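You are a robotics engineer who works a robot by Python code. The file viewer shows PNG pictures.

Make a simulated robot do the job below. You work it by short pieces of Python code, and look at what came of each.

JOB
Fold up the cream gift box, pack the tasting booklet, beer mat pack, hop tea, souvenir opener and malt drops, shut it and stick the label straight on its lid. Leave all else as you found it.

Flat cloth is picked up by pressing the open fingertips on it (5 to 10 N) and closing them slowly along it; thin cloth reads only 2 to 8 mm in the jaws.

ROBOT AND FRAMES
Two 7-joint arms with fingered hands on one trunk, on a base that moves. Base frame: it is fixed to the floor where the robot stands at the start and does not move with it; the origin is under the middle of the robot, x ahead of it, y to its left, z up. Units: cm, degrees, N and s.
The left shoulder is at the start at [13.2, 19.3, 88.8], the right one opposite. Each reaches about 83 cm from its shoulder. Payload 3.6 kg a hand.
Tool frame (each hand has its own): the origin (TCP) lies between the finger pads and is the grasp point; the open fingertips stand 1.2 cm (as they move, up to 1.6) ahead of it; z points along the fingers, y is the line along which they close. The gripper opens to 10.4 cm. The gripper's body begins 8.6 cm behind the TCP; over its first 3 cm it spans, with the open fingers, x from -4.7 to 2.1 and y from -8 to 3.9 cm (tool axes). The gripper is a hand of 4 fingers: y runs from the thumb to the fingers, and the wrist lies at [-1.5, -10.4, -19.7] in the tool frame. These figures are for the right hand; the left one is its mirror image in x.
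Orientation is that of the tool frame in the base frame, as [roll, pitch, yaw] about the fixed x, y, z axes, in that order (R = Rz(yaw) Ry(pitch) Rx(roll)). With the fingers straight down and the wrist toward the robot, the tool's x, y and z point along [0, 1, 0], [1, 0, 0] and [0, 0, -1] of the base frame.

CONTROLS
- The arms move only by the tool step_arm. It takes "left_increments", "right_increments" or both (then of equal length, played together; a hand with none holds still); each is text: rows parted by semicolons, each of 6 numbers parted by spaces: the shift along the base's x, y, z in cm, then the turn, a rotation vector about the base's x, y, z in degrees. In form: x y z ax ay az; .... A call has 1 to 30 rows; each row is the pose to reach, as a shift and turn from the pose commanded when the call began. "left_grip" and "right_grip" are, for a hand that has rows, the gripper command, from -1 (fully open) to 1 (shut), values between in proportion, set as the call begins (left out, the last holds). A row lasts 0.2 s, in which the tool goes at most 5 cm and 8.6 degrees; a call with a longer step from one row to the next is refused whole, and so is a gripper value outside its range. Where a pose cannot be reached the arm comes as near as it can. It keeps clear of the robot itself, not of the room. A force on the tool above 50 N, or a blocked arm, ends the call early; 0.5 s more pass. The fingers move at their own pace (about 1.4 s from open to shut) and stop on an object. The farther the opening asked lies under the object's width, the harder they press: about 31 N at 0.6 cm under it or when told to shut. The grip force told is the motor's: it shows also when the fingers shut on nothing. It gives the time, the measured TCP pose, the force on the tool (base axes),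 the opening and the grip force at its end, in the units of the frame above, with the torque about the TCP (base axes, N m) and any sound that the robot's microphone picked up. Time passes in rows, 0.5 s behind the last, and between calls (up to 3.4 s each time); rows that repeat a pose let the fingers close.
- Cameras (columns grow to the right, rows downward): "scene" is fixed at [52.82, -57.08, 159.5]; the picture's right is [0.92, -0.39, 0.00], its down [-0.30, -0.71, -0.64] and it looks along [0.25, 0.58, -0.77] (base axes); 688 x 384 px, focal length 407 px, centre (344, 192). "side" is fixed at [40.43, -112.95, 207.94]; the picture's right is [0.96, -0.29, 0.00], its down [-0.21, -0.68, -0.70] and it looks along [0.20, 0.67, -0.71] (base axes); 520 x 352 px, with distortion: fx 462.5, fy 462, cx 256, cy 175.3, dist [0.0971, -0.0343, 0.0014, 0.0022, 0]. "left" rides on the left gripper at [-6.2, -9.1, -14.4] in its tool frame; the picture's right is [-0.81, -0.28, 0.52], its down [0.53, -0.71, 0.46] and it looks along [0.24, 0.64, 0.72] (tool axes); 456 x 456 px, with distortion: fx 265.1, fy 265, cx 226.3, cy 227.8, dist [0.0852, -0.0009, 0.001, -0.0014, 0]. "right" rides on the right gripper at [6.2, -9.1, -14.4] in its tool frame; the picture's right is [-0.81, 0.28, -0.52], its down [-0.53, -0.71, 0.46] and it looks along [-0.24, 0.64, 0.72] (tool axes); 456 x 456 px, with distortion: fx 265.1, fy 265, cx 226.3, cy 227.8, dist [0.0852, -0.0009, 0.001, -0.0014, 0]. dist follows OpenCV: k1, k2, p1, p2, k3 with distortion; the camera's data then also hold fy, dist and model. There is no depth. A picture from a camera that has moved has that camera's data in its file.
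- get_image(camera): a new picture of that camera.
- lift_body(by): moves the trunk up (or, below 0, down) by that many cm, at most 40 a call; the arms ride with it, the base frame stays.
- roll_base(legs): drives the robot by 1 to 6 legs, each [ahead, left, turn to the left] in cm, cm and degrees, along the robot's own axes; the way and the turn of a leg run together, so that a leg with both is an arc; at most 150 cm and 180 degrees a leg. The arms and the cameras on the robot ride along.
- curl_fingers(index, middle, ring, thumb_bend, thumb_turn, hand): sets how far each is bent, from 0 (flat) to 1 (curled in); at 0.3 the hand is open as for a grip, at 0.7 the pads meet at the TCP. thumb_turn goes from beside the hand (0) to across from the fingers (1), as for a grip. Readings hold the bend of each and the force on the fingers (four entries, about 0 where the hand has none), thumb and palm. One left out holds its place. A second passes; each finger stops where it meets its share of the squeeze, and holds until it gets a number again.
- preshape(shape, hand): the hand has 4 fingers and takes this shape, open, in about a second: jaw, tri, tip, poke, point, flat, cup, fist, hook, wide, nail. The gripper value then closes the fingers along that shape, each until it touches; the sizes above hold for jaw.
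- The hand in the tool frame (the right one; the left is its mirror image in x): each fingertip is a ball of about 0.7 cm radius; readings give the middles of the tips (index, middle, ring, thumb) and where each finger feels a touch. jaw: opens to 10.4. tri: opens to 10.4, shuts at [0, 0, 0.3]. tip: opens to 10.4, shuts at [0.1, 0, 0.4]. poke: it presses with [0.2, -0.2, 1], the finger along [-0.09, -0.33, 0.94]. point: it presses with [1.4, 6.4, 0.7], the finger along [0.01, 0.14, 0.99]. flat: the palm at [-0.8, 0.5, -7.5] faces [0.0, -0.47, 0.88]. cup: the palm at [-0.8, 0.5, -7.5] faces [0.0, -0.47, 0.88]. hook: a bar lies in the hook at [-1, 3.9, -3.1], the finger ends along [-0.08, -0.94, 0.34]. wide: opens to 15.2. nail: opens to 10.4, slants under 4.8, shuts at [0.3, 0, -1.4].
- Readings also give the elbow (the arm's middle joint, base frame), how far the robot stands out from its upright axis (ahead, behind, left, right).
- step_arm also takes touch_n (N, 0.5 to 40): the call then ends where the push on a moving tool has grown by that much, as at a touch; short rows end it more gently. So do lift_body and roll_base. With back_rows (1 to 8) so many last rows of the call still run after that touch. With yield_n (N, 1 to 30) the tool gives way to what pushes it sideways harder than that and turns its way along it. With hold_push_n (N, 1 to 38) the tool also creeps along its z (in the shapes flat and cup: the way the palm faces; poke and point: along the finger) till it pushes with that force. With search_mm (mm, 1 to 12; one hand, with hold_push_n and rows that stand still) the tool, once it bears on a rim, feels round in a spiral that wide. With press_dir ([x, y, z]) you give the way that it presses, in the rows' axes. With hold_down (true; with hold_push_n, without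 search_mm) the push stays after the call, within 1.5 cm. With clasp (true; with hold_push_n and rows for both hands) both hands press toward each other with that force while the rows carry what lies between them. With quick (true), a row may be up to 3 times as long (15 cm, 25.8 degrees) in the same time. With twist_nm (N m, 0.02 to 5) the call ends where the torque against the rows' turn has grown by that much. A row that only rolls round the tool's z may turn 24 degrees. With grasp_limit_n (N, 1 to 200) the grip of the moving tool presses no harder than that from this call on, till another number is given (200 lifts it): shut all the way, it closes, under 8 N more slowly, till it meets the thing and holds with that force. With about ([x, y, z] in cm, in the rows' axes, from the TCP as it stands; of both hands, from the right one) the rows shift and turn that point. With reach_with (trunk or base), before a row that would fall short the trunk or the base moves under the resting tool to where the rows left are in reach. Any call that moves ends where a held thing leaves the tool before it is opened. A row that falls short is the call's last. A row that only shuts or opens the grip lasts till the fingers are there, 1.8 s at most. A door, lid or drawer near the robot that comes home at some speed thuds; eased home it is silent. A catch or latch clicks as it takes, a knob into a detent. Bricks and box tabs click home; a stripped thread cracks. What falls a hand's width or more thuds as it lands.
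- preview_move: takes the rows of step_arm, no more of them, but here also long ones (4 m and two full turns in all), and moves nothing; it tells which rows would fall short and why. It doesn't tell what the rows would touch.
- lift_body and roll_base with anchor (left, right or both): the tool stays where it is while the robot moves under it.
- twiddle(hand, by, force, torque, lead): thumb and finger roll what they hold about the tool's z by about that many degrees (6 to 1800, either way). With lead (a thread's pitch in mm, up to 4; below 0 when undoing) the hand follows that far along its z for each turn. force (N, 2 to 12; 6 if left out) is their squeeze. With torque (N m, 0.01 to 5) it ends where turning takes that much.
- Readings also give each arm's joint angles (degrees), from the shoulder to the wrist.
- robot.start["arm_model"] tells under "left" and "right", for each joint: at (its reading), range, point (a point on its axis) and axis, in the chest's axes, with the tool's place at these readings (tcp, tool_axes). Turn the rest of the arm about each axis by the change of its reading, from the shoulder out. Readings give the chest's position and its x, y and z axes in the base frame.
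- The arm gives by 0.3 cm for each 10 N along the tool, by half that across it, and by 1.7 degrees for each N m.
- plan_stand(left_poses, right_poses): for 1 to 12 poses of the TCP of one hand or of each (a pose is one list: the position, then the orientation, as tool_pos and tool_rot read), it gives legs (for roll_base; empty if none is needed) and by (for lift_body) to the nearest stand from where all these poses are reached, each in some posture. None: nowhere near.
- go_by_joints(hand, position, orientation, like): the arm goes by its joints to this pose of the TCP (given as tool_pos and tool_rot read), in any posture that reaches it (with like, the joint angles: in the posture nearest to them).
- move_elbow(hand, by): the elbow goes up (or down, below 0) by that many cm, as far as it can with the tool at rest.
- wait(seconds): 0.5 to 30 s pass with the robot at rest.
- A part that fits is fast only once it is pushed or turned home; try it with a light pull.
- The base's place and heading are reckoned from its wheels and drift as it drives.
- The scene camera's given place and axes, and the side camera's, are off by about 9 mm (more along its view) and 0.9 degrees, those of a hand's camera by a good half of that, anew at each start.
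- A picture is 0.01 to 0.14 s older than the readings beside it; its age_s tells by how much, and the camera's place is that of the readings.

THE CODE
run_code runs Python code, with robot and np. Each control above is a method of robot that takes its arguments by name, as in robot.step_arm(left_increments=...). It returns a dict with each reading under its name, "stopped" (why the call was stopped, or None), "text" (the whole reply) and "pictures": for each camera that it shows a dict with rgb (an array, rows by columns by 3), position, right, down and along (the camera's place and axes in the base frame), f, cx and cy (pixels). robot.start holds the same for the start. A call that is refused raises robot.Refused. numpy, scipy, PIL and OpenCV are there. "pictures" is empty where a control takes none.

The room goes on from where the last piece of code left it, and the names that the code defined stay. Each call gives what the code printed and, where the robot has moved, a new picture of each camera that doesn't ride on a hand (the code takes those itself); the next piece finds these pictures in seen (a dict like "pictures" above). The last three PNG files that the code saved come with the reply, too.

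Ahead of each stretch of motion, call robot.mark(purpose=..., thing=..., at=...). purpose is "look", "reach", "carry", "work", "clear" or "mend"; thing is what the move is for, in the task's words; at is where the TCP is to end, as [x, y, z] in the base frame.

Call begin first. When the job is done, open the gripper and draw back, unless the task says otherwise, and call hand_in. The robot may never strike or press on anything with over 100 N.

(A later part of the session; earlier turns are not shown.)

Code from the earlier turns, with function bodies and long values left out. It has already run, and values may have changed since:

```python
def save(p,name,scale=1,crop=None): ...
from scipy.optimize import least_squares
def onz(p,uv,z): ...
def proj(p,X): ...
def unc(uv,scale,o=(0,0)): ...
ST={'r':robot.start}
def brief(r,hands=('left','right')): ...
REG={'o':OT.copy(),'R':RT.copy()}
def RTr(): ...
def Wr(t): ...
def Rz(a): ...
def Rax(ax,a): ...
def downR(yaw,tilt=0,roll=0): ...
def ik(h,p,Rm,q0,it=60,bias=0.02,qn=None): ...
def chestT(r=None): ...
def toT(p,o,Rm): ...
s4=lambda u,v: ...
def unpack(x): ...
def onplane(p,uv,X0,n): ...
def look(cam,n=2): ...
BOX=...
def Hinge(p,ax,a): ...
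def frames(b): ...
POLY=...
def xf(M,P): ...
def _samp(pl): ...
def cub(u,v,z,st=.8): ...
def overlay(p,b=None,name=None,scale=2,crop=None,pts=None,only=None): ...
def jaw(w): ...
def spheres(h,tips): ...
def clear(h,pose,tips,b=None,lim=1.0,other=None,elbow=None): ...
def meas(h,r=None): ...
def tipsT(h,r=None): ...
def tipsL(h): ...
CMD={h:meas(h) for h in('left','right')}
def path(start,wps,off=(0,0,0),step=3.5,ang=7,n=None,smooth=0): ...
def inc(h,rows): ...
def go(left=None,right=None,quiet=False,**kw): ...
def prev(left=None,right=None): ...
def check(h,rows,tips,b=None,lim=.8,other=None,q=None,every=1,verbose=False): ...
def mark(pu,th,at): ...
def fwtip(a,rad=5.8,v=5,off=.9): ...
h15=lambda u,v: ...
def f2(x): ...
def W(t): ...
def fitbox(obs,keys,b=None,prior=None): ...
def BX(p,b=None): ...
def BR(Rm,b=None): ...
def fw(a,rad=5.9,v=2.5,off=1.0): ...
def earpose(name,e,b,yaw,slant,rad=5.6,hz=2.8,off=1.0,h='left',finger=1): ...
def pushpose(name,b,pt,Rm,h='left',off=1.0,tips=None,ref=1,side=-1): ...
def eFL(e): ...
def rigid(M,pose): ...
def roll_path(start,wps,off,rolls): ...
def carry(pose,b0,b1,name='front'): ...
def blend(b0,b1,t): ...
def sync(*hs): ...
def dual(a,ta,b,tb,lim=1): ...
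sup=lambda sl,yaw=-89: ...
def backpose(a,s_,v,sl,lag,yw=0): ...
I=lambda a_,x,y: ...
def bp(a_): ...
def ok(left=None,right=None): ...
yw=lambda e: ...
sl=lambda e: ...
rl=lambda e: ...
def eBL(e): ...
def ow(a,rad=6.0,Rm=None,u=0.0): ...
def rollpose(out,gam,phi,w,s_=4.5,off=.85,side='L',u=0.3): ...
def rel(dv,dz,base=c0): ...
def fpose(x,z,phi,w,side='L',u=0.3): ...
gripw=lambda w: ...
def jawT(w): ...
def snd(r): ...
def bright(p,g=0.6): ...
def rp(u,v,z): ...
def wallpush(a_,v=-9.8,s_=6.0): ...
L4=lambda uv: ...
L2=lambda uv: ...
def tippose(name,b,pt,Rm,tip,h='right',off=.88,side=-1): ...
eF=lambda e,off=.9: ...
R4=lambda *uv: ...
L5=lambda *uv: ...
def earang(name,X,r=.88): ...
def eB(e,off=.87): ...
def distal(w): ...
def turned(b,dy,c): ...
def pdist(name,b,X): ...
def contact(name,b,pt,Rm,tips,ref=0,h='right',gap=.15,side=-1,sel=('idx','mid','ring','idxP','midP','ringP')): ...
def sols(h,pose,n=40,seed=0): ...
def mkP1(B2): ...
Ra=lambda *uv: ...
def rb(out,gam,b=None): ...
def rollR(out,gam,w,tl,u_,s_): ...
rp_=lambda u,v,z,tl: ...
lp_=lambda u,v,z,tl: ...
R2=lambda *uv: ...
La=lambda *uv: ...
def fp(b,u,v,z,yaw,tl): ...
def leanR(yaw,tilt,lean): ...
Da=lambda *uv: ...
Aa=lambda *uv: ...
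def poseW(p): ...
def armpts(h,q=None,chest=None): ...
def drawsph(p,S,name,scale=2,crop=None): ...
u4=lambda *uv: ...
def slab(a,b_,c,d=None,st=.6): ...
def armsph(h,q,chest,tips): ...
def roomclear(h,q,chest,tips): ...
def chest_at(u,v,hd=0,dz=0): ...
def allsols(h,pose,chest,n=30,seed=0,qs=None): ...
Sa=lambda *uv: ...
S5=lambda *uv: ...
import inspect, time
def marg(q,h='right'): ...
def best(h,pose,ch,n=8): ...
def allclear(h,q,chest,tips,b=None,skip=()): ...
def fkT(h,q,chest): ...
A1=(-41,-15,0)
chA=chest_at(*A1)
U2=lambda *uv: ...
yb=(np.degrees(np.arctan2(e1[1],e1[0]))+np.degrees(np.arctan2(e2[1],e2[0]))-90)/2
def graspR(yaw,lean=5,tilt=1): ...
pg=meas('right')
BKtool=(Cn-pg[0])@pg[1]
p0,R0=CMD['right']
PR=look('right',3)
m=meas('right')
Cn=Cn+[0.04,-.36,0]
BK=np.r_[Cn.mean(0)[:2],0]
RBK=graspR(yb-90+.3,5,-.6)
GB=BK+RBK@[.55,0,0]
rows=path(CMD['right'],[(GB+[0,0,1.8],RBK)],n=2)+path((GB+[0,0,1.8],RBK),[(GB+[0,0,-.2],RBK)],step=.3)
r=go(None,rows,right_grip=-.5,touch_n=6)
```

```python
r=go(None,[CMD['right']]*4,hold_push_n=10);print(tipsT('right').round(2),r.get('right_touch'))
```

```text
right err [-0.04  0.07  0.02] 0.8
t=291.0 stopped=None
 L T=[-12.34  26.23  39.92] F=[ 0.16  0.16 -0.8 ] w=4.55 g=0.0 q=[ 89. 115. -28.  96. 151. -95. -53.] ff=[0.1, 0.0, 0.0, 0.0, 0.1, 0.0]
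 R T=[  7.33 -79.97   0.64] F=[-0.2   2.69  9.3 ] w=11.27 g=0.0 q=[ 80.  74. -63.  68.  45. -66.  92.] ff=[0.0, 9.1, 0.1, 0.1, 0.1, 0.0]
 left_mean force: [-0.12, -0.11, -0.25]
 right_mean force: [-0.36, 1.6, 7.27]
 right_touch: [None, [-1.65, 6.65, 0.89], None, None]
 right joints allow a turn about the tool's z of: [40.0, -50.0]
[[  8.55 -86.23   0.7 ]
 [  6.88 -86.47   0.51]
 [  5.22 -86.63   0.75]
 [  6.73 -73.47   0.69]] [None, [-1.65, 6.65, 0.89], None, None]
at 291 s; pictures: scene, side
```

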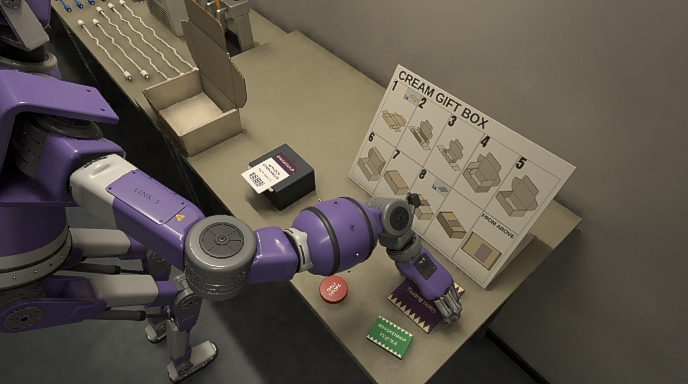

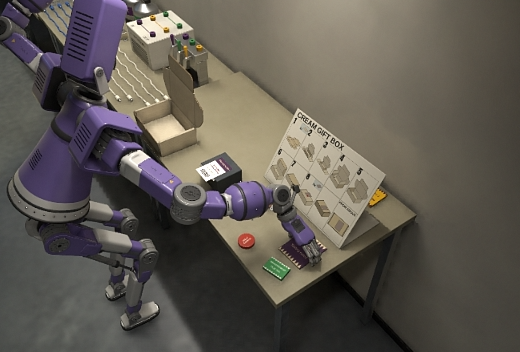

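```python
r=ST['r'];tt=np.array(r['right_fingertips']);print(tt,r['right_bend'])
def levelR(yaw,tt,idx=(0,1,3)):
    f=lambda x:(lambda z:z-z.mean())((tt[list(idx)]@graspR(yaw,x[0],x[1]).T)[:,2])
    s=least_squares(f,[0,0]);return s.x
print(levelR(-84,tt),levelR(-84,jawT(10.3)),jawT(10.3))
```

```text
[[ 0.6   6.35  0.08]
 [-1.1   6.42  0.12]
 [-2.74  6.42 -0.27]
 [ 0.05 -6.53 -0.14]] [0.28, 0.27, 0.27, 0.19, 0.97]
[-1.31  1.03] [-4.84  0.52] [[ 0.65  5.8   0.27]
 [-1.1   5.85  0.42]
 [-2.8   5.9   0.02]
 [ 0.   -5.85  0.22]]
at 291 s; pictures: none, as the robot has not moved
```

```python
RBK=graspR(yb-90+.3,-3,.8);GB=BK+RBK@[.12,0,0];GB[2]=0
sync('right');p0,R0=CMD['right']
rows=path(CMD['right'],[(np.r_[(p0[:2]+GB[:2])/2,1.0],blend((p0,R0),(p0,RBK),.5)[1] if False else graspR(yb-89.7,1,.2)),(GB+[0,0,1.0],RBK)],n=2)
r=go(None,rows,quiet=True)
r=go(None,path(CMD['right'],[(GB+[0,0,0],RBK)],step=.2),touch_n=3);print(tipsT('right').round(2),r.get('right_touch'))
if r['stopped']:
    r=robot.curl_fingers(hand='right',index=.45,middle=.45,thumb_bend=.42);brief(r);print(tipsT('right').round(2),r['right_bend'],r['right_fingertips'])
PR=look('right',3);overlay(PR,BOX,'r.png',2,pts=Cn,only=[])
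```

```text
right err [-0.02  0.01 -0.39] 1.4
   right err [0.02 0.03 0.57] 1.2
t=292.9 stopped=stopped in row 3 (right hand): the force on the tool changed by as much as was asked; the commanded pose now lies on the row's line, as far along as the tool got
 L T=[-12.37  26.23  39.91] F=[ 0.   -0.32 -0.2 ] w=4.55 g=0.1 q=[ 89. 115. -28.  96. 151. -95. -53.] ff=[0.1, 0.1, 0.0, 0.0, 0.0, 0.0]
 R T=[  6.89 -80.13   0.57] F=[ 0.39 -1.07  1.1 ] w=11.22 g=0.1 q=[ 84.  69. -63.  62.  45. -73.  83.] ff=[0.0, 0.5, 0.0, 0.0, 0.0, 0.0]
 right_touch: [None, [-0.61, 6.66, 0.83], None, None]
 right joints allow a turn about the tool's z of: [30.0, -90.0]
 stopped in row 3 (right hand): the force on the tool changed by as much as was asked; the commanded pose now lies on the row's line, as far along as the tool got
[[  8.13 -86.38   0.41]
 [  6.5  -86.59   0.53]
 [  4.84 -86.79   0.94]
 [  6.29 -73.63   0.75]] [None, [-0.61, 6.66, 0.83], None, None]
t=294.1 stopped=None
 L T=[-12.38  26.26  39.9 ] F=[-0.46  0.88 -1.  ] w=4.55 g=0.1 q=[ 89. 115. -28.  96. 151. -95. -53.] ff=[0.0, 0.1, 0.0, 0.0, 0.0, 0.0]
 R T=[  6.88 -80.22   0.81] F=[0.  0.  3.9] w=9.95 g=4.9 q=[ 84.  69. -63.  62.  45. -73.  83.] ff=[3.9, 2.5, 0.0, 0.0, 3.6, 0.0]
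 left_mean force: [-0.05, 0.2, -0.18]
 right_mean force: [-0.07, -0.21, 2.32]
 right_touch: [[0.67, 5.24, 0.39], [-0.71, 6.16, 1.07], None, [0.23, -5.41, 0.54]]
[[  8.11 -85.69   0.37]
 [  6.36 -86.2    0.51]
 [  4.82 -86.88   1.18]
 [  6.49 -74.44   0.72]] [0.33, 0.3, 0.27, 0.38, 0.97] [[0.69, 5.57, 0.36], [-1.11, 5.9, 0.32], [-2.74, 6.42, -0.27], [0.21, -5.78, 0.12]]
at 294 s; pictures: scene, side, r.png
```

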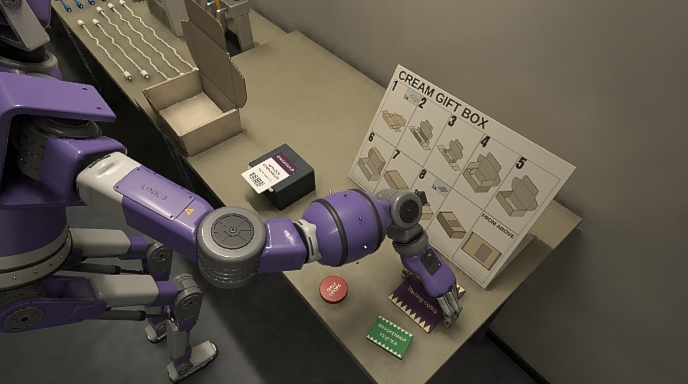

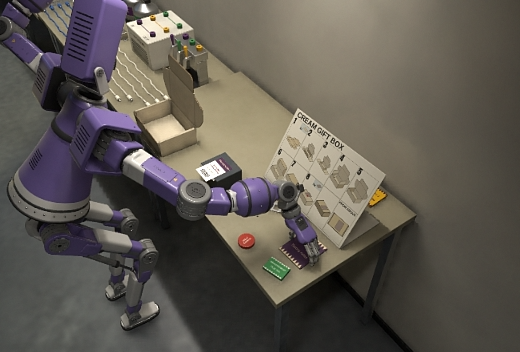

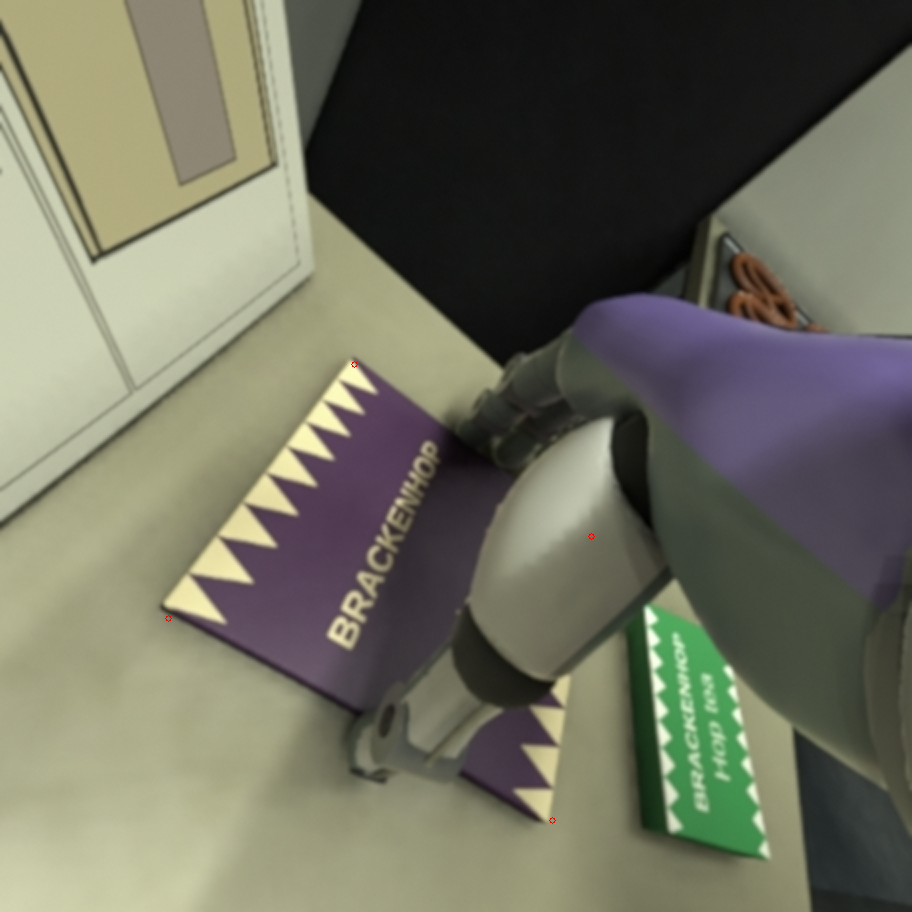

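```python
p0,R0=meas('right');ti=np.array(ST['r']['right_fingertips'])[1]
# increments from the commanded pose: turn about the middle fingertip
ax=R0[:,0];best_=None
for sg in(1,-1):
    Rd=Rax(ax,sg*1.8);th=p0+R0@np.array(ST['r']['right_fingertips'])[3];pv=p0+R0@ti
    if (Rd@(th-pv))[2]<(th-pv)[2]:best_=Rd
pc,Rc=CMD['right'];pv=pc+Rc@ti
tgt=(pv+best_@(pc-pv)+[0,0,.03],best_@Rc)
r=go(None,path(CMD['right'],[tgt],n=2));print(tipsT('right').round(2),r['right_bend'],r['right_fingertips'])
```

```text
right err [-0.01  0.01  0.4 ] 0.5
t=295.0 stopped=None
 L T=[-12.39  26.27  39.9 ] F=[-0.31 -0.64 -0.4 ] w=4.55 g=0.0 q=[ 89. 115. -28.  96. 151. -95. -53.] ff=[0.0, 0.0, 0.1, 0.0, 0.1, 0.0]
 R T=[  6.88 -80.11   0.81] F=[-0.47 -0.48  5.7 ] w=10.05 g=6.2 q=[ 84.  69. -64.  63.  44. -74.  84.] ff=[4.1, 1.0, 0.1, 0.1, 6.8, 0.1]
 right_touch: [[0.7, 5.19, 0.34], [-0.78, 6.01, 1.08], None, [0.12, -5.35, 0.23]]
 right joints allow a turn about the tool's z of: [40.0, -90.0]
[[  8.21 -85.73   0.54]
 [  6.35 -86.     0.68]
 [  4.82 -86.77   1.32]
 [  6.41 -74.34   0.6 ]] [0.33, 0.31, 0.27, 0.38, 0.97] [[0.77, 5.72, 0.32], [-1.11, 5.8, 0.28], [-2.74, 6.42, -0.27], [0.13, -5.79, 0.11]]
at 295 s; pictures: scene, side
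```

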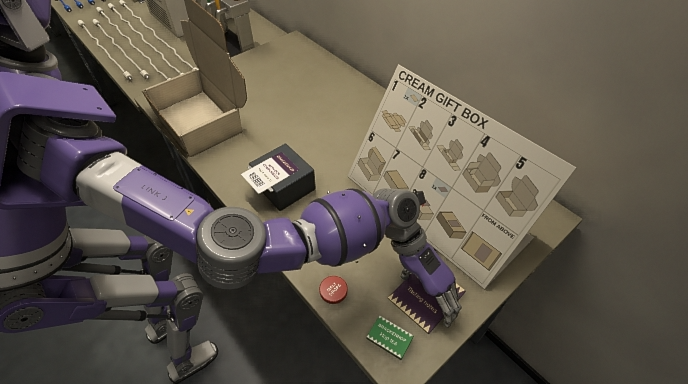

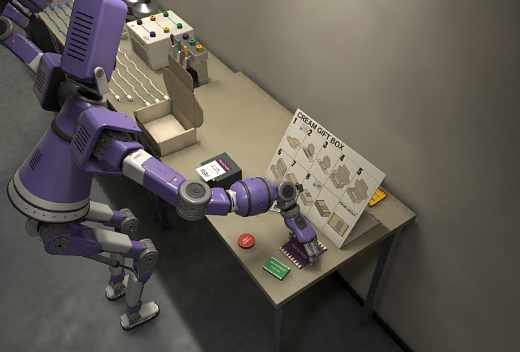

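```python
pg=meas('right');BKtool=(Cn+[0.1,-.2,.1]-pg[0])@pg[1]
mark('carry','tasting booklet',BX([.6,-2,1.2]))
p0,R0=CMD['right']
rows=[(p0+[0,0,z],R0) for z in(.2,.45,.8,1.3,2,3)]
r=go(None,rows);print(tipsT('right').round(2),r.get('right_touch'),r['right_fingertips'])
PR=look('right',3);m=meas('right');overlay(PR,BOX,'r.png',2,pts=m[0]+BKtool@m[1].T,only=[])
```

```text
right err [-0.05 -0.06 -1.32] 0.3
t=296.6 stopped=stopped in row 6 (right hand): the held thing left the tool; the commanded pose is now the measured one
 L T=[-12.34  26.21  39.91] F=[ 0.06  0.51 -0.1 ] w=4.55 g=0.1 q=[ 89. 115. -28.  96. 151. -95. -53.] ff=[0.0, 0.0, 0.0, 0.0, 0.0, 0.1]
 R T=[  6.83 -80.18   2.09] F=[0.18 0.57 0.1 ] w=7.19 g=0.1 q=[ 85.  70. -63.  65.  43. -76.  84.] ff=[0.0, 0.0, 0.1, 0.0, 0.0, 0.0]
 right joints allow a turn about the tool's z of: [40.0, -100.0]
 stopped in row 6 (right hand): the held thing left the tool; the commanded pose is now the measured one
[[  7.99 -84.95   1.7 ]
 [  6.   -85.39   1.78]
 [  4.78 -86.84   2.63]
 [  7.03 -76.31   1.51]] None [[0.69, 4.85, 0.45], [-1.34, 5.09, 0.48], [-2.74, 6.42, -0.27], [0.61, -3.84, 0.47]]
at 297 s; pictures: scene, side, r.png
```

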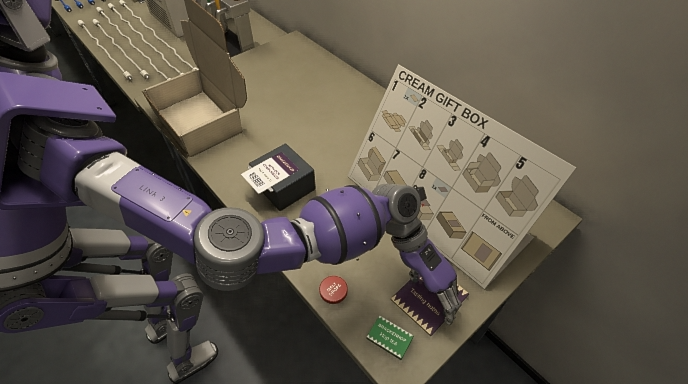

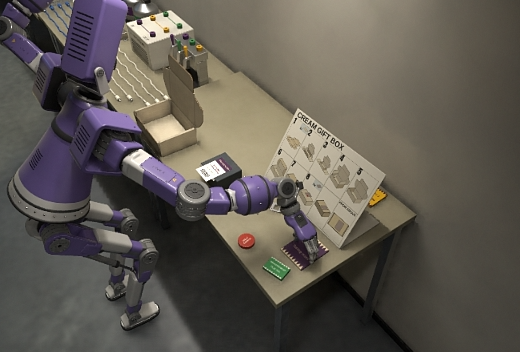

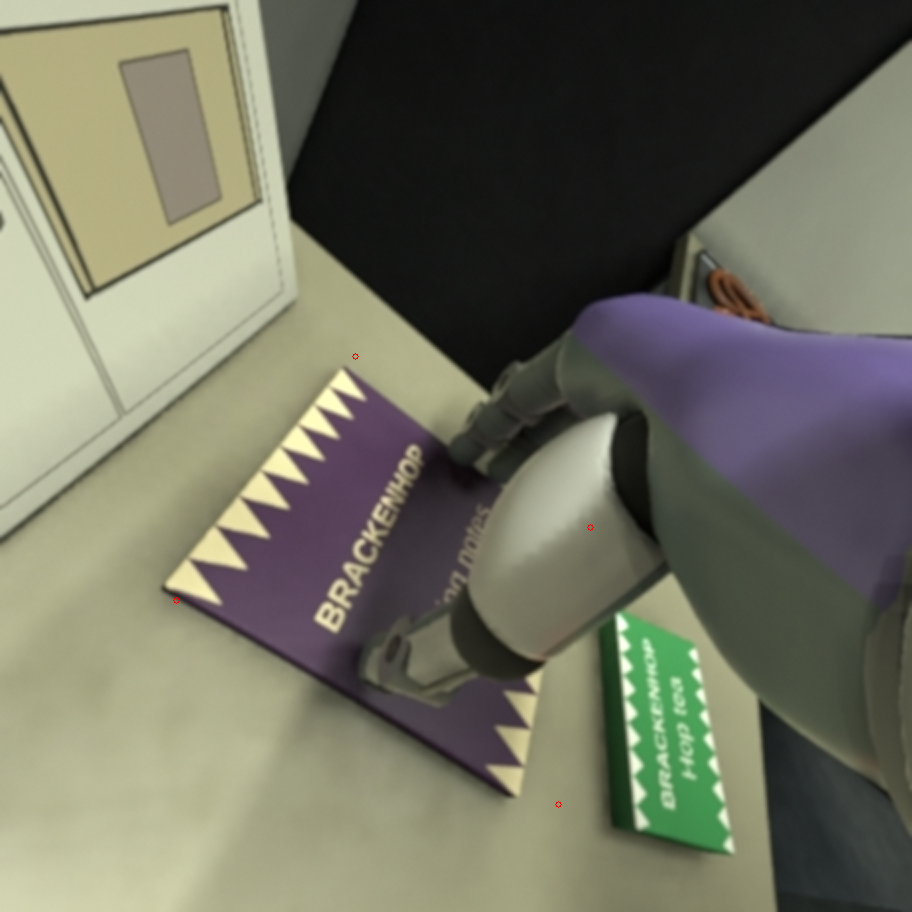

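```python
def supR(az,slope): return downR(az-180,-(90-slope))
print(supR(90,0).round(2),supR(90,35).round(2))
cs=[(345,367),(517,796),(163,586)];Q=np.array([onz(PR,U2(*a),.33) for a in cs]);print(Q,(Q[0]+Q[1])/2,np.degrees(np.arctan2(*(Q[2]-Q[1])[1::-1])))
for a in((292,220),(400,315),(485,392)):print('edge',onz(PR,U2(*a),-.25))
for a in((760,720),(768,800),(776,905)):print('front',onz(PR,U2(*a),-.25))
def track(h,rows,ch,q,tips=None,verbose=True,skip=('table',)):
    for i,(p,Rm) in enumerate(rows):
        q,e=ik(h,ch[1].T@(p-ch[0]),ch[1].T@Rm,q)
        if verbose or e>.3 or i==len(rows)-1:print('  ',i,p.round(1),q.round(0),('IK %.1f'%e if e>.3 else ''),allclear(h,q,ch,tips,skip=skip)[:2] if tips is not None else '')
    return q
q=np.array(ST['r']['right_joint angles']);m=meas('right')
for A3 in((-37,-66,0),(-37,-55,0)):
    q=np.array(ST['r']['right_joint angles'])
    for t in np.linspace(0,1,9):
        ch=chest_at(*(np.array(A1)*(1-t)+np.array(A3)*t));q,e=ik('right',ch[1].T@(m[0]-ch[0]),ch[1].T@m[1],q)
    print(A3,q.round(0),e)
    rows=path(m,[(np.array([7,-88,1]),downR(-87,0)),(np.array([7,-98,5]),supR(90,40)),(np.array([7,-93,0]),supR(90,5))],step=6,ang=15)
    q=track('right',rows,ch,q,jawT(4))
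```

```text
[[ 1.  0. -0.]
 [ 0. -0.  1.]
 [ 0. -1. -0.]] [[ 1.    0.   -0.  ]
 [ 0.   -0.57  0.82]
 [ 0.   -0.82 -0.57]]
[[ 13.49 -85.52   0.33]
 [  0.71 -75.89   0.33]
 [ 13.   -75.18   0.33]] [  7.1  -80.7    0.33] 3.2747385811647667
edge [ 19.45 -91.07  -0.25]
edge [ 13.31 -91.1   -0.25]
edge [  7.79 -90.96  -0.25]
front [-12.21 -85.59  -0.25]
front [-12.32 -82.2   -0.25]
front [-12.24 -78.61  -0.25]
(-37, -66, 0) [ 111.   27. -102.  108.   71. -115.  166.] 6.272722262290466e-07
   0 [  7.  -86.1   1.3] [ 111.   38. -104.  113.   66. -111.  164.]  [(8.8, 'board', 'idx'), (30.3, 'disp', 'w6')]
   1 [  7.  -90.    1.8] [ 112.   52. -102.  117.   66. -101.  156.]  [(9.6, 'board', 'th'), (34.9, 'wall', 'cam')]
   2 [  7. -93.   3.] [112.  66. -98. 117.  73. -87. 142.]  [(10.6, 'board', 'th'), (34.7, 'wall', 'cam')]
   3 [  7.  -96.    4.2] [111.  76. -95. 111.  86. -76. 124.]  [(12.7, 'board', 'th'), (34.5, 'wall', 'cam')]
   4 [  7.  -97.3   4.3] [108.  80. -94. 102. 102. -69. 107.]  [(13.9, 'board', 'th'), (34.5, 'wall', 'cam')]
   5 [  7.  -95.1   2.1] [101.  78. -95.  93. 121. -61.  90.]  [(12.2, 'board', 'idx'), (34.5, 'wall', 'cam')]
   6 [  7. -93.   0.] [ 92.  72. -95.  83. 142. -60.  71.]  [(10.8, 'board', 'idx'), (34.5, 'wall', 'cam')]
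(-37, -55, 0) [ 105.   47.  -96.  115.   59. -115.  152.] 5.151389068526333e-06
   0 [  7.  -86.1   1.3] [ 105.   57.  -97.  116.   54. -108.  147.]  [(8.8, 'board', 'idx'), (30.3, 'disp', 'w6')]
   1 [  7.  -90.    1.8] [106.  69. -94. 115.  59. -96. 137.]  [(9.6, 'board', 'th'), (34.9, 'wall', 'cam')]
   2 [  7. -93.   3.] [106.  78. -91. 108.  72. -84. 121.]  [(10.6, 'board', 'th'), (34.7, 'wall', 'cam')]
   3 [  7.  -96.    4.2] [106.  82. -89.  96.  90. -77. 103.]  [(12.7, 'board', 'th'), (34.5, 'wall', 'cam')]
   4 [  7.  -97.3   4.3] [103.  82. -89.  82. 108. -75.  85.]  [(13.9, 'board', 'th'), (34.5, 'wall', 'cam')]
   5 [  7.  -95.1   2.1] [ 96.  77. -90.  71. 127. -74.  71.]  [(12.2, 'board', 'idx'), (34.5, 'wall', 'cam')]
   6 [  7. -93.   0.] [ 88.  69. -90.  56. 145. -80.  57.]  [(10.8, 'board', 'idx'), (34.5, 'wall', 'cam')]
at 297 s; pictures: none, as the robot has not moved
```

```python
BK=np.array([7.1,-80.7,0]);RS=graspR(-87,-2,-15);tj=jawT(4);ft=(tj[0]+tj[1])/2
hov=(BK+[0,0,2.6]-RS@ft,RS)
A3=(-40,-57,0)
rows=path(CMD['right'],[hov],step=2,ang=5)
q=track('right',rows,chA,np.array(ST['r']['right_joint angles']),jawT(4),False)
for t in np.linspace(0,1,9):
    ch=chest_at(*(np.array(A1)*(1-t)+np.array(A3)*t));q,e=ik('right',ch[1].T@(hov[0]-ch[0]),ch[1].T@hov[1],q)
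print(q.round(0),e)
q=track('right',path(hov,[(np.array([7,-88,1]),RS),(np.array([7,-98,3]),supR(90,30)),(np.array([7,-93,0]),supR(90,8))],step=6,ang=15),ch,q,jawT(4),False)
mark('mend','tasting booklet',hov[0])
r=go(None,rows,right_grip=.47);print(tipsT('right').round(2))
r=robot.roll_base(legs=[[1,-42,0]],anchor='right');brief(r);print(tipsT('right').round(2))
PR=look('right',3);PL=look('left',3);overlay(PR,BOX,'r.png',2,pts=Q,only=[]);overlay(PL,BOX,'l.png',2,pts=Q)
```

```text
3 [  7.2 -78.2   3.7] [ 89.  68. -58.  53.  58. -80.  72.]  [(8.7, 'board', 'idx'), (25.7, 'label', 'elbow')]
[  91.   46.  -69.  109.   59. -115.  142.] 9.425382793713033e-07
   6 [  7. -93.   0.] [ 71.  63. -55.  57. 123. -84.  69.]  [(10.9, 'board', 'idx'), (34.5, 'wall', 'cam')]
   right err [-0.    0.14 -0.03] 0.2
t=298.0 stopped=None
 L T=[-12.36  26.22  39.91] F=[ 0.67 -0.21 -0.1 ] w=4.55 g=0.1 q=[ 89. 115. -28.  96. 151. -95. -53.] ff=[0.0, 0.0, 0.0, 0.0, 0.1, 0.0]
 R T=[  7.22 -78.05   3.64] F=[-0.63 -0.01  0.2 ] w=3.96 g=0.0 q=[ 90.  67. -57.  53.  57. -81.  71.] ff=[0.0, 0.0, 0.0, 0.1, 0.1, 0.0]
 right joints allow a turn about the tool's z of: [20.0, -80.0]
[[  7.93 -80.27   2.62]
 [  6.25 -80.58   2.66]
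 [  4.69 -81.11   2.95]
 [  7.11 -75.44   4.04]]
t=306.7 stopped=None
 L T=[-11.44 -15.73  39.88] F=[-0.22 -0.03  0.2 ] w=4.55 g=0.1 q=[ 89. 115. -28.  96. 151. -95. -53.] ff=[0.1, 0.0, 0.0, 0.0, 0.0, 0.1]
 R T=[  7.35 -78.15   3.69] F=[-0.61  0.4  -0.1 ] w=4.04 g=0.0 q=[  92.   45.  -69.  109.   59. -115.  141.] ff=[0.1, 0.0, 0.0, 0.1, 0.0, 0.1]
[[  8.02 -80.63   2.58]
 [  6.38 -80.69   2.71]
 [  4.83 -81.04   3.1 ]
 [  7.14 -75.38   4.13]]
at 307 s; pictures: scene, side, r.png, l.png
```

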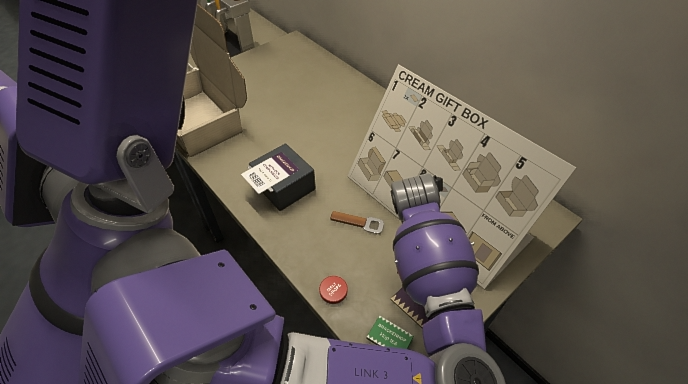

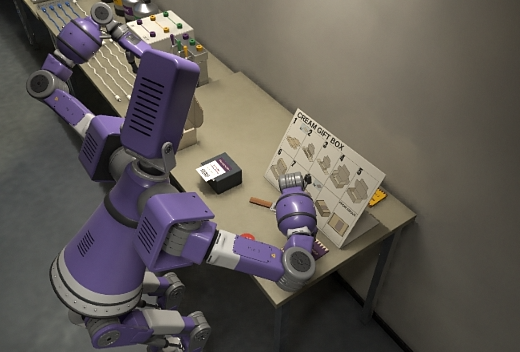

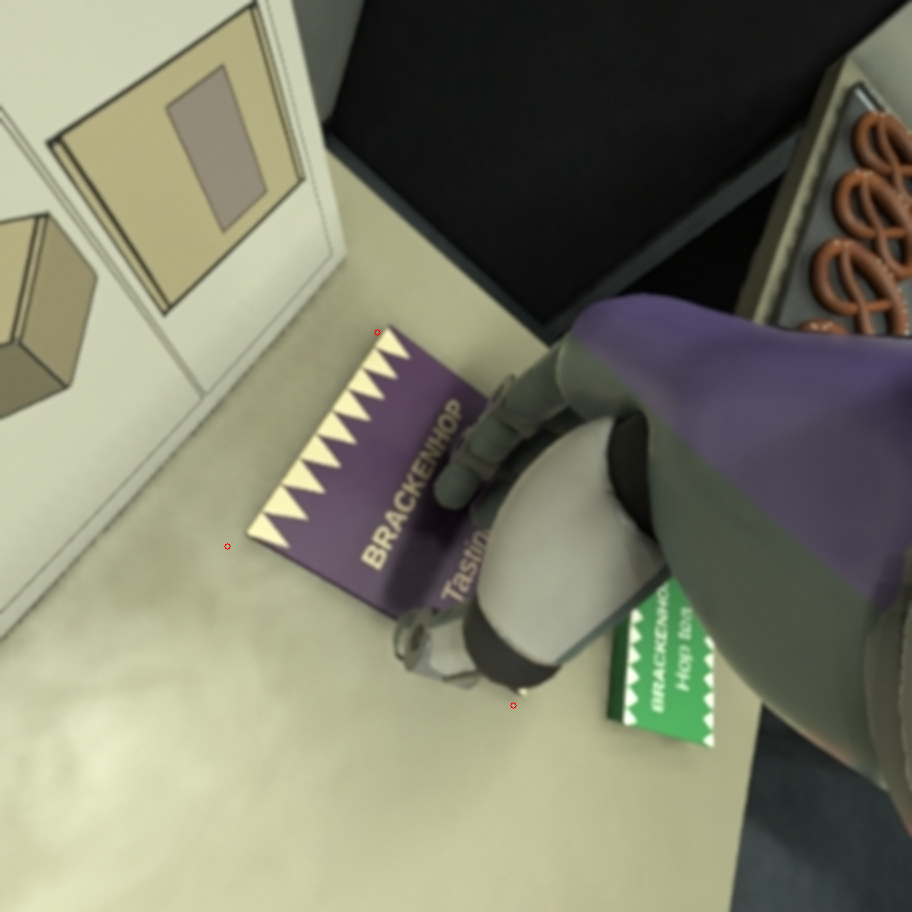

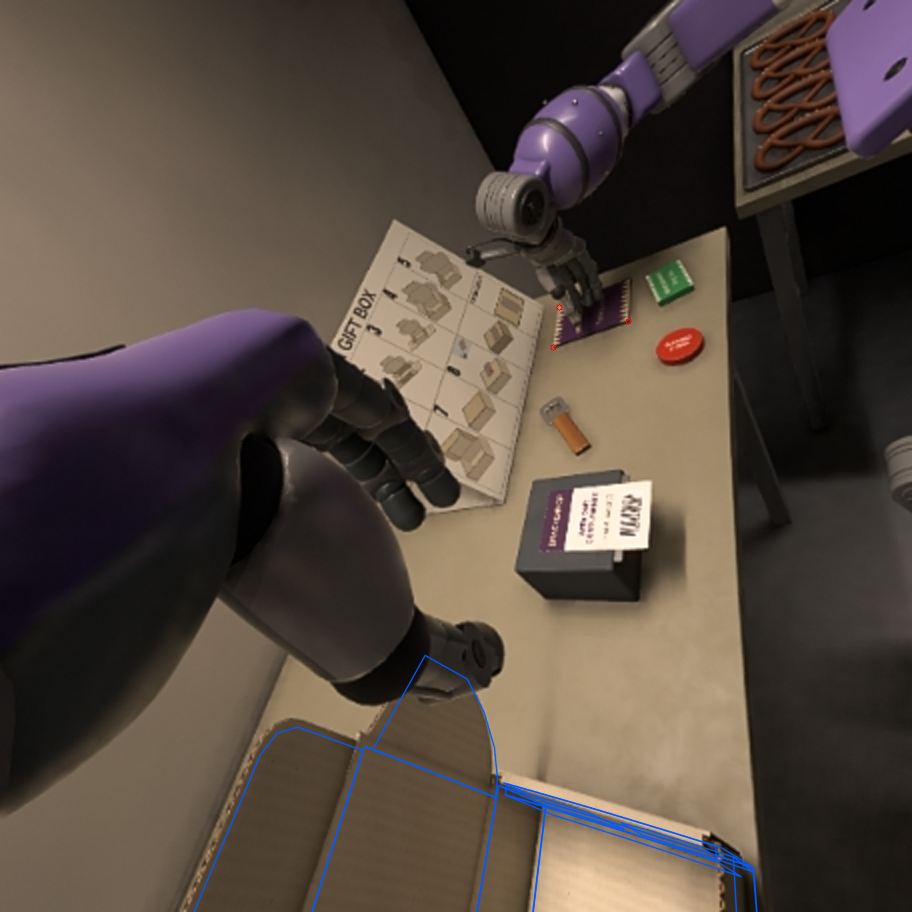

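```python
def rereg(obs,apply=True,pics=()):
    c=np.mean([o[2] for o in obs],0);c[2]=0
    def old(x,X):return Rz(x[2])@(np.array(X,float)-c)+c+[x[0],x[1],0]
    f=lambda x:np.concatenate([proj(p,old(x,X))[0]-uv for p,uv,X in obs])
    s=least_squares(f,[0,0,0],loss='soft_l1');x=s.x;print('drift',x.round(2),'about',c.round(0),'res',s.fun.round(1))
    if apply:
        o=old(x,[0,0,0]);Rr=Rz(x[2]);REG['o'],REG['R']=Wr(o),REG['R']@Rr
        for h in CMD:CMD[h]=((CMD[h][0]-o)@Rr,Rr.T@CMD[h][1])
        for p in pics:p.update(toT(p,o,Rr))
    return x
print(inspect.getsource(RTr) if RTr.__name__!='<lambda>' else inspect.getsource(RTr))
save(PL,'a.png',4,(110,310,390,456));save(PR,'b.png',4,(110,150,290,370))
print(POLY['tuck'],POLY['flapR'],POLY['outR'],POLY['lid'])
```

```text
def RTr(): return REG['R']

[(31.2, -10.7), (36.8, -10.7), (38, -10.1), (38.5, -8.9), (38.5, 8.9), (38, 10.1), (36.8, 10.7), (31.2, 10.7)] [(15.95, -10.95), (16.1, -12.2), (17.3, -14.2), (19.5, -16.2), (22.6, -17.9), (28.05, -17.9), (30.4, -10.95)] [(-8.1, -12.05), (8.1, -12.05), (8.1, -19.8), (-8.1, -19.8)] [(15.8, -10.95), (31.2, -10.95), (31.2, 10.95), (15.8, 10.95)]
at 307 s; pictures: a.png, b.png
```

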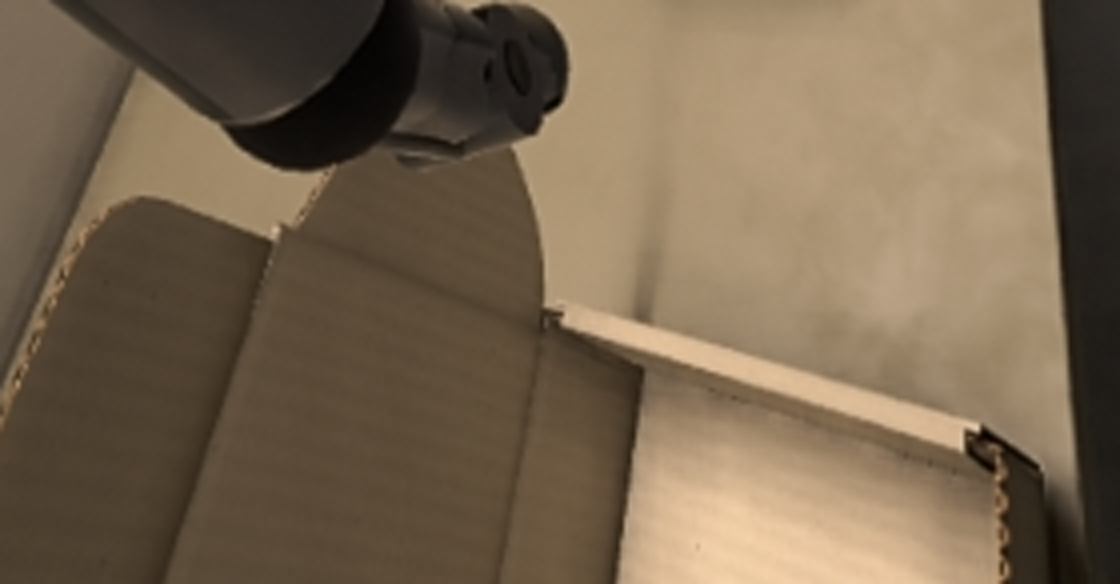

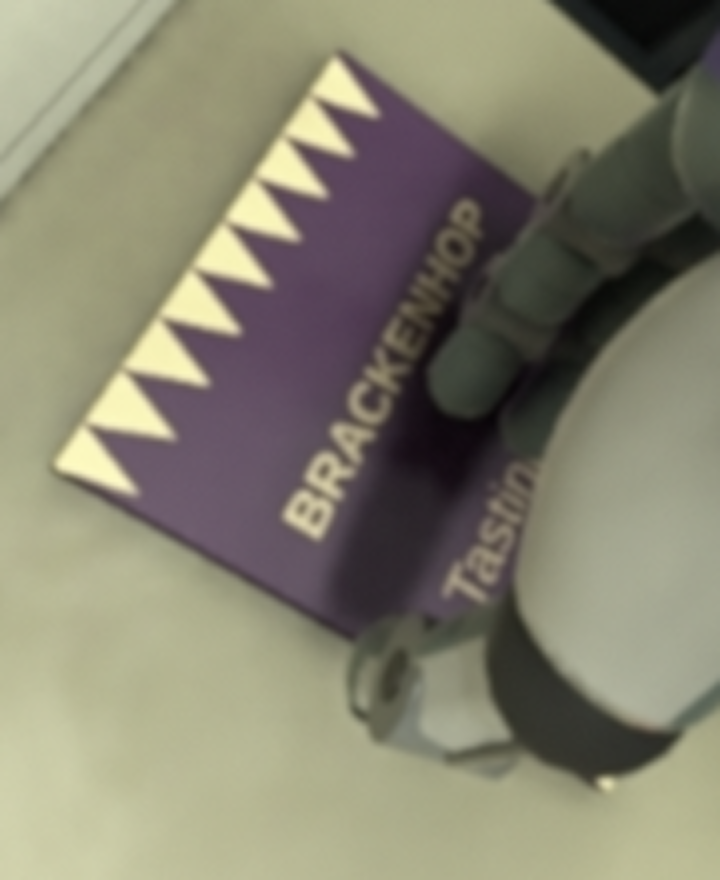

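```python
Fb=frames(BOX);La=lambda *uv:np.array(unc(uv,4,(110,310)));Rb=lambda *uv:np.array(unc(uv,4,(110,150)))
obs=[(PR,Rb(339,49),Q[0]),(PR,Rb(52,467),Q[2]),(PR,Rb(607,791),Q[1]),(PL,La(642,367),BX([7.98,-11.2,0])),(PL,La(1043,472),BX([-8.1,-12.05,0])),(PL,La(280,227),xf(Fb['lid'],[31.2,-10.95,0])[0])]
rereg(obs,True,(PR,PL))
overlay(PR,BOX,'r.png',2,pts=Q,only=[]);overlay(PL,BOX,'l.png',2,pts=Q)
for a in((330,152),(440,250),(540,341)):print('edge',onz(PR,U2(*a),-.25))
print('corner',onz(PL,U2(727,228),-.25),onz(PL,U2(632,263),-.25))
print(tipsT('right').round(2),chestT()[0])
```

```text
drift [ 0.22 -0.59 -0.73] about [  5. -45.   0.] res [ 1.3  0.8 -0.1 -0.8 -0.7 -0.5 -0.2  0.5  0.1  0.5  0.4  0.5]
edge [ 20.15 -90.95  -0.25]
edge [ 13.9  -91.07  -0.25]
edge [  7.26 -91.    -0.25]
corner [-12.27 -90.38  -0.25] [  1.78 -90.7   -0.25]
[[  8.24 -79.99   2.58]
 [  6.61 -80.07   2.71]
 [  5.06 -80.45   3.1 ]
 [  7.3  -74.76   4.13]] [-34.16 -56.52  34.63]
at 307 s; pictures: r.png, l.png
```

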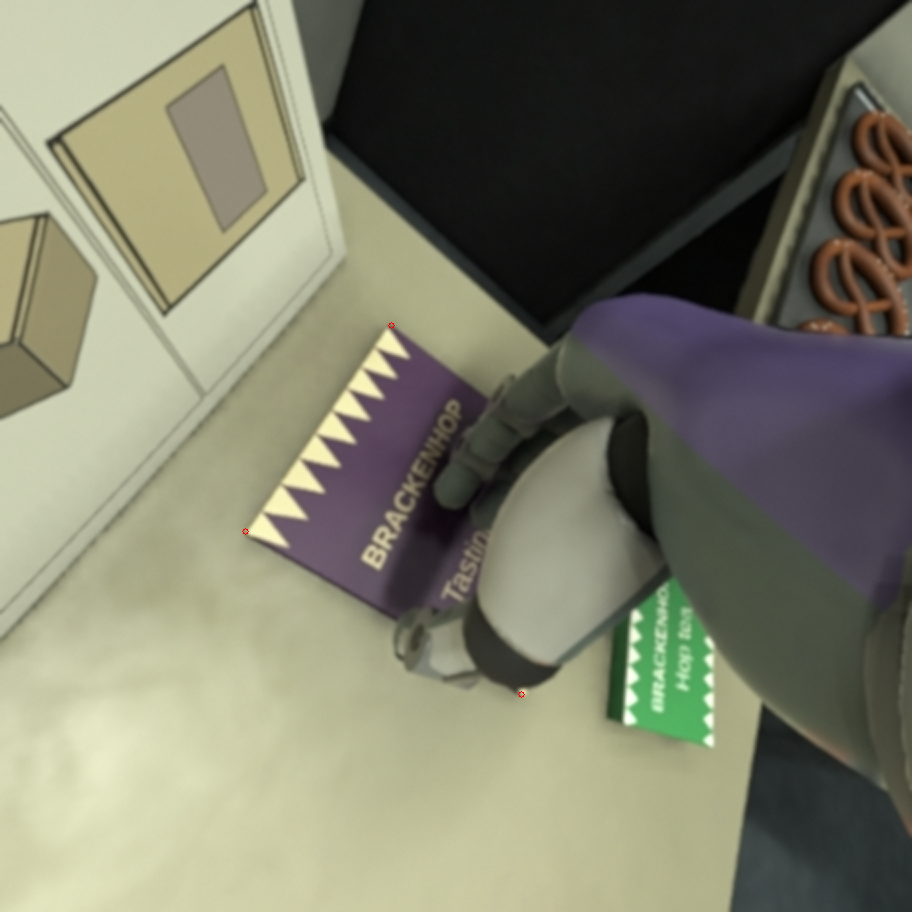

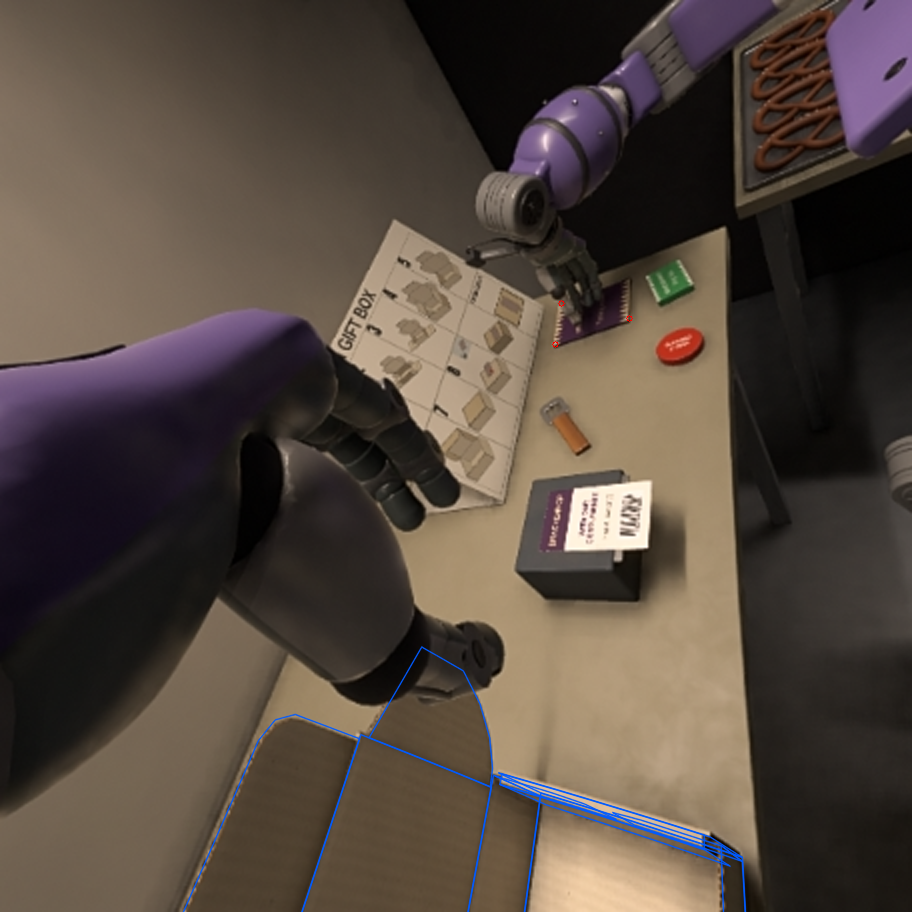

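```python
DOWN=[0,0,-1]
sync('right');p0,R0=CMD['right'];tp=tipsT('right');fm=(tp[0]+tp[1])/2
d=np.array([7.1,-80.4,0])-np.r_[fm[:2],0]
mark('work','tasting booklet',p0+d+[0,-8.8,-1.6])
rows=path(CMD['right'],[(p0+d+[0,0,-.8],R0)],n=2)+path((p0+d+[0,0,-.8],R0),[(p0+d+[0,0,-2.4],R0)],step=.3)
r=go(None,rows,touch_n=2.5);print(tipsT('right').round(2))
if r['stopped'] and tipsT('right')[0,2]>.7:
    p1,R1=CMD['right'];rows=[(p1+[0,-s,0],R1) for s in(0,.3,1,2,3.2,4.5,5.8,7,8,8.6,8.8)]
    r=go(None,rows,hold_push_n=4,press_dir=DOWN);print(tipsT('right').round(2))
PR=look('right',3);PL=look('left',3);Q2=Q+[0,-8.8,0];overlay(PR,BOX,'r.png',2,pts=Q2,only=[]);overlay(PL,BOX,'l.png',5,(240,80,400,220),pts=Q2)
```

```text
right err [0.01 0.04 0.99] 0.1
t=308.6 stopped=stopped in row 7 (right hand): the force on the tool changed by as much as was asked; the commanded pose now lies on the row's line, as far along as the tool got
 L T=[-12.02 -15.37  39.94] F=[0.49 0.58 0.8 ] w=4.55 g=0.1 q=[ 88. 115. -28.  96. 151. -95. -53.] ff=[0.1, 0.0, 0.0, 0.0, 0.1, 0.0]
 R T=[  7.23 -77.85   2.28] F=[ 0.37  0.52 -0.6 ] w=4.04 g=0.1 q=[  97.   47.  -79.  109.   62. -109.  144.] ff=[0.7, 0.1, 0.0, 0.1, 0.1, 0.0]
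 right_touch: [[1.0, 2.78, 1.17], None, None, None]
 right joints allow a turn about the tool's z of: [40.0, -110.0]
 stopped in row 7 (right hand): the force on the tool changed by as much as was asked; the commanded pose now lies on the row's line, as far along as the tool got
[[  7.93 -80.31   1.17]
 [  6.3  -80.4    1.3 ]
 [  4.75 -80.77   1.69]
 [  6.97 -75.08   2.72]]
   right err [-0.08  0.04 -0.56] 0.1
t=311.1 stopped=None
 L T=[-12.01 -15.38  39.93] F=[-0.5  -1.31  0.  ] w=4.55 g=0.1 q=[ 88. 115. -28.  96. 151. -95. -53.] ff=[0.1, 0.1, 0.1, 0.0, 0.0, 0.0]
 R T=[  7.15 -86.61   1.72] F=[ 0.08 -0.76  0.2 ] w=4.0 g=0.0 q=[  95.   59.  -77.  108.   60. -102.  132.] ff=[0.3, 0.0, 0.0, 0.0, 0.0, 0.0]
 right_touch: [[0.97, 2.78, 1.24], None, None, None]
 right joints allow a turn about the tool's z of: [50.0, -90.0]
[[  7.85 -89.08   0.61]
 [  6.21 -89.16   0.74]
 [  4.66 -89.53   1.13]
 [  6.9  -83.84   2.16]]
at 311 s; pictures: scene, side, r.png, l.png
```

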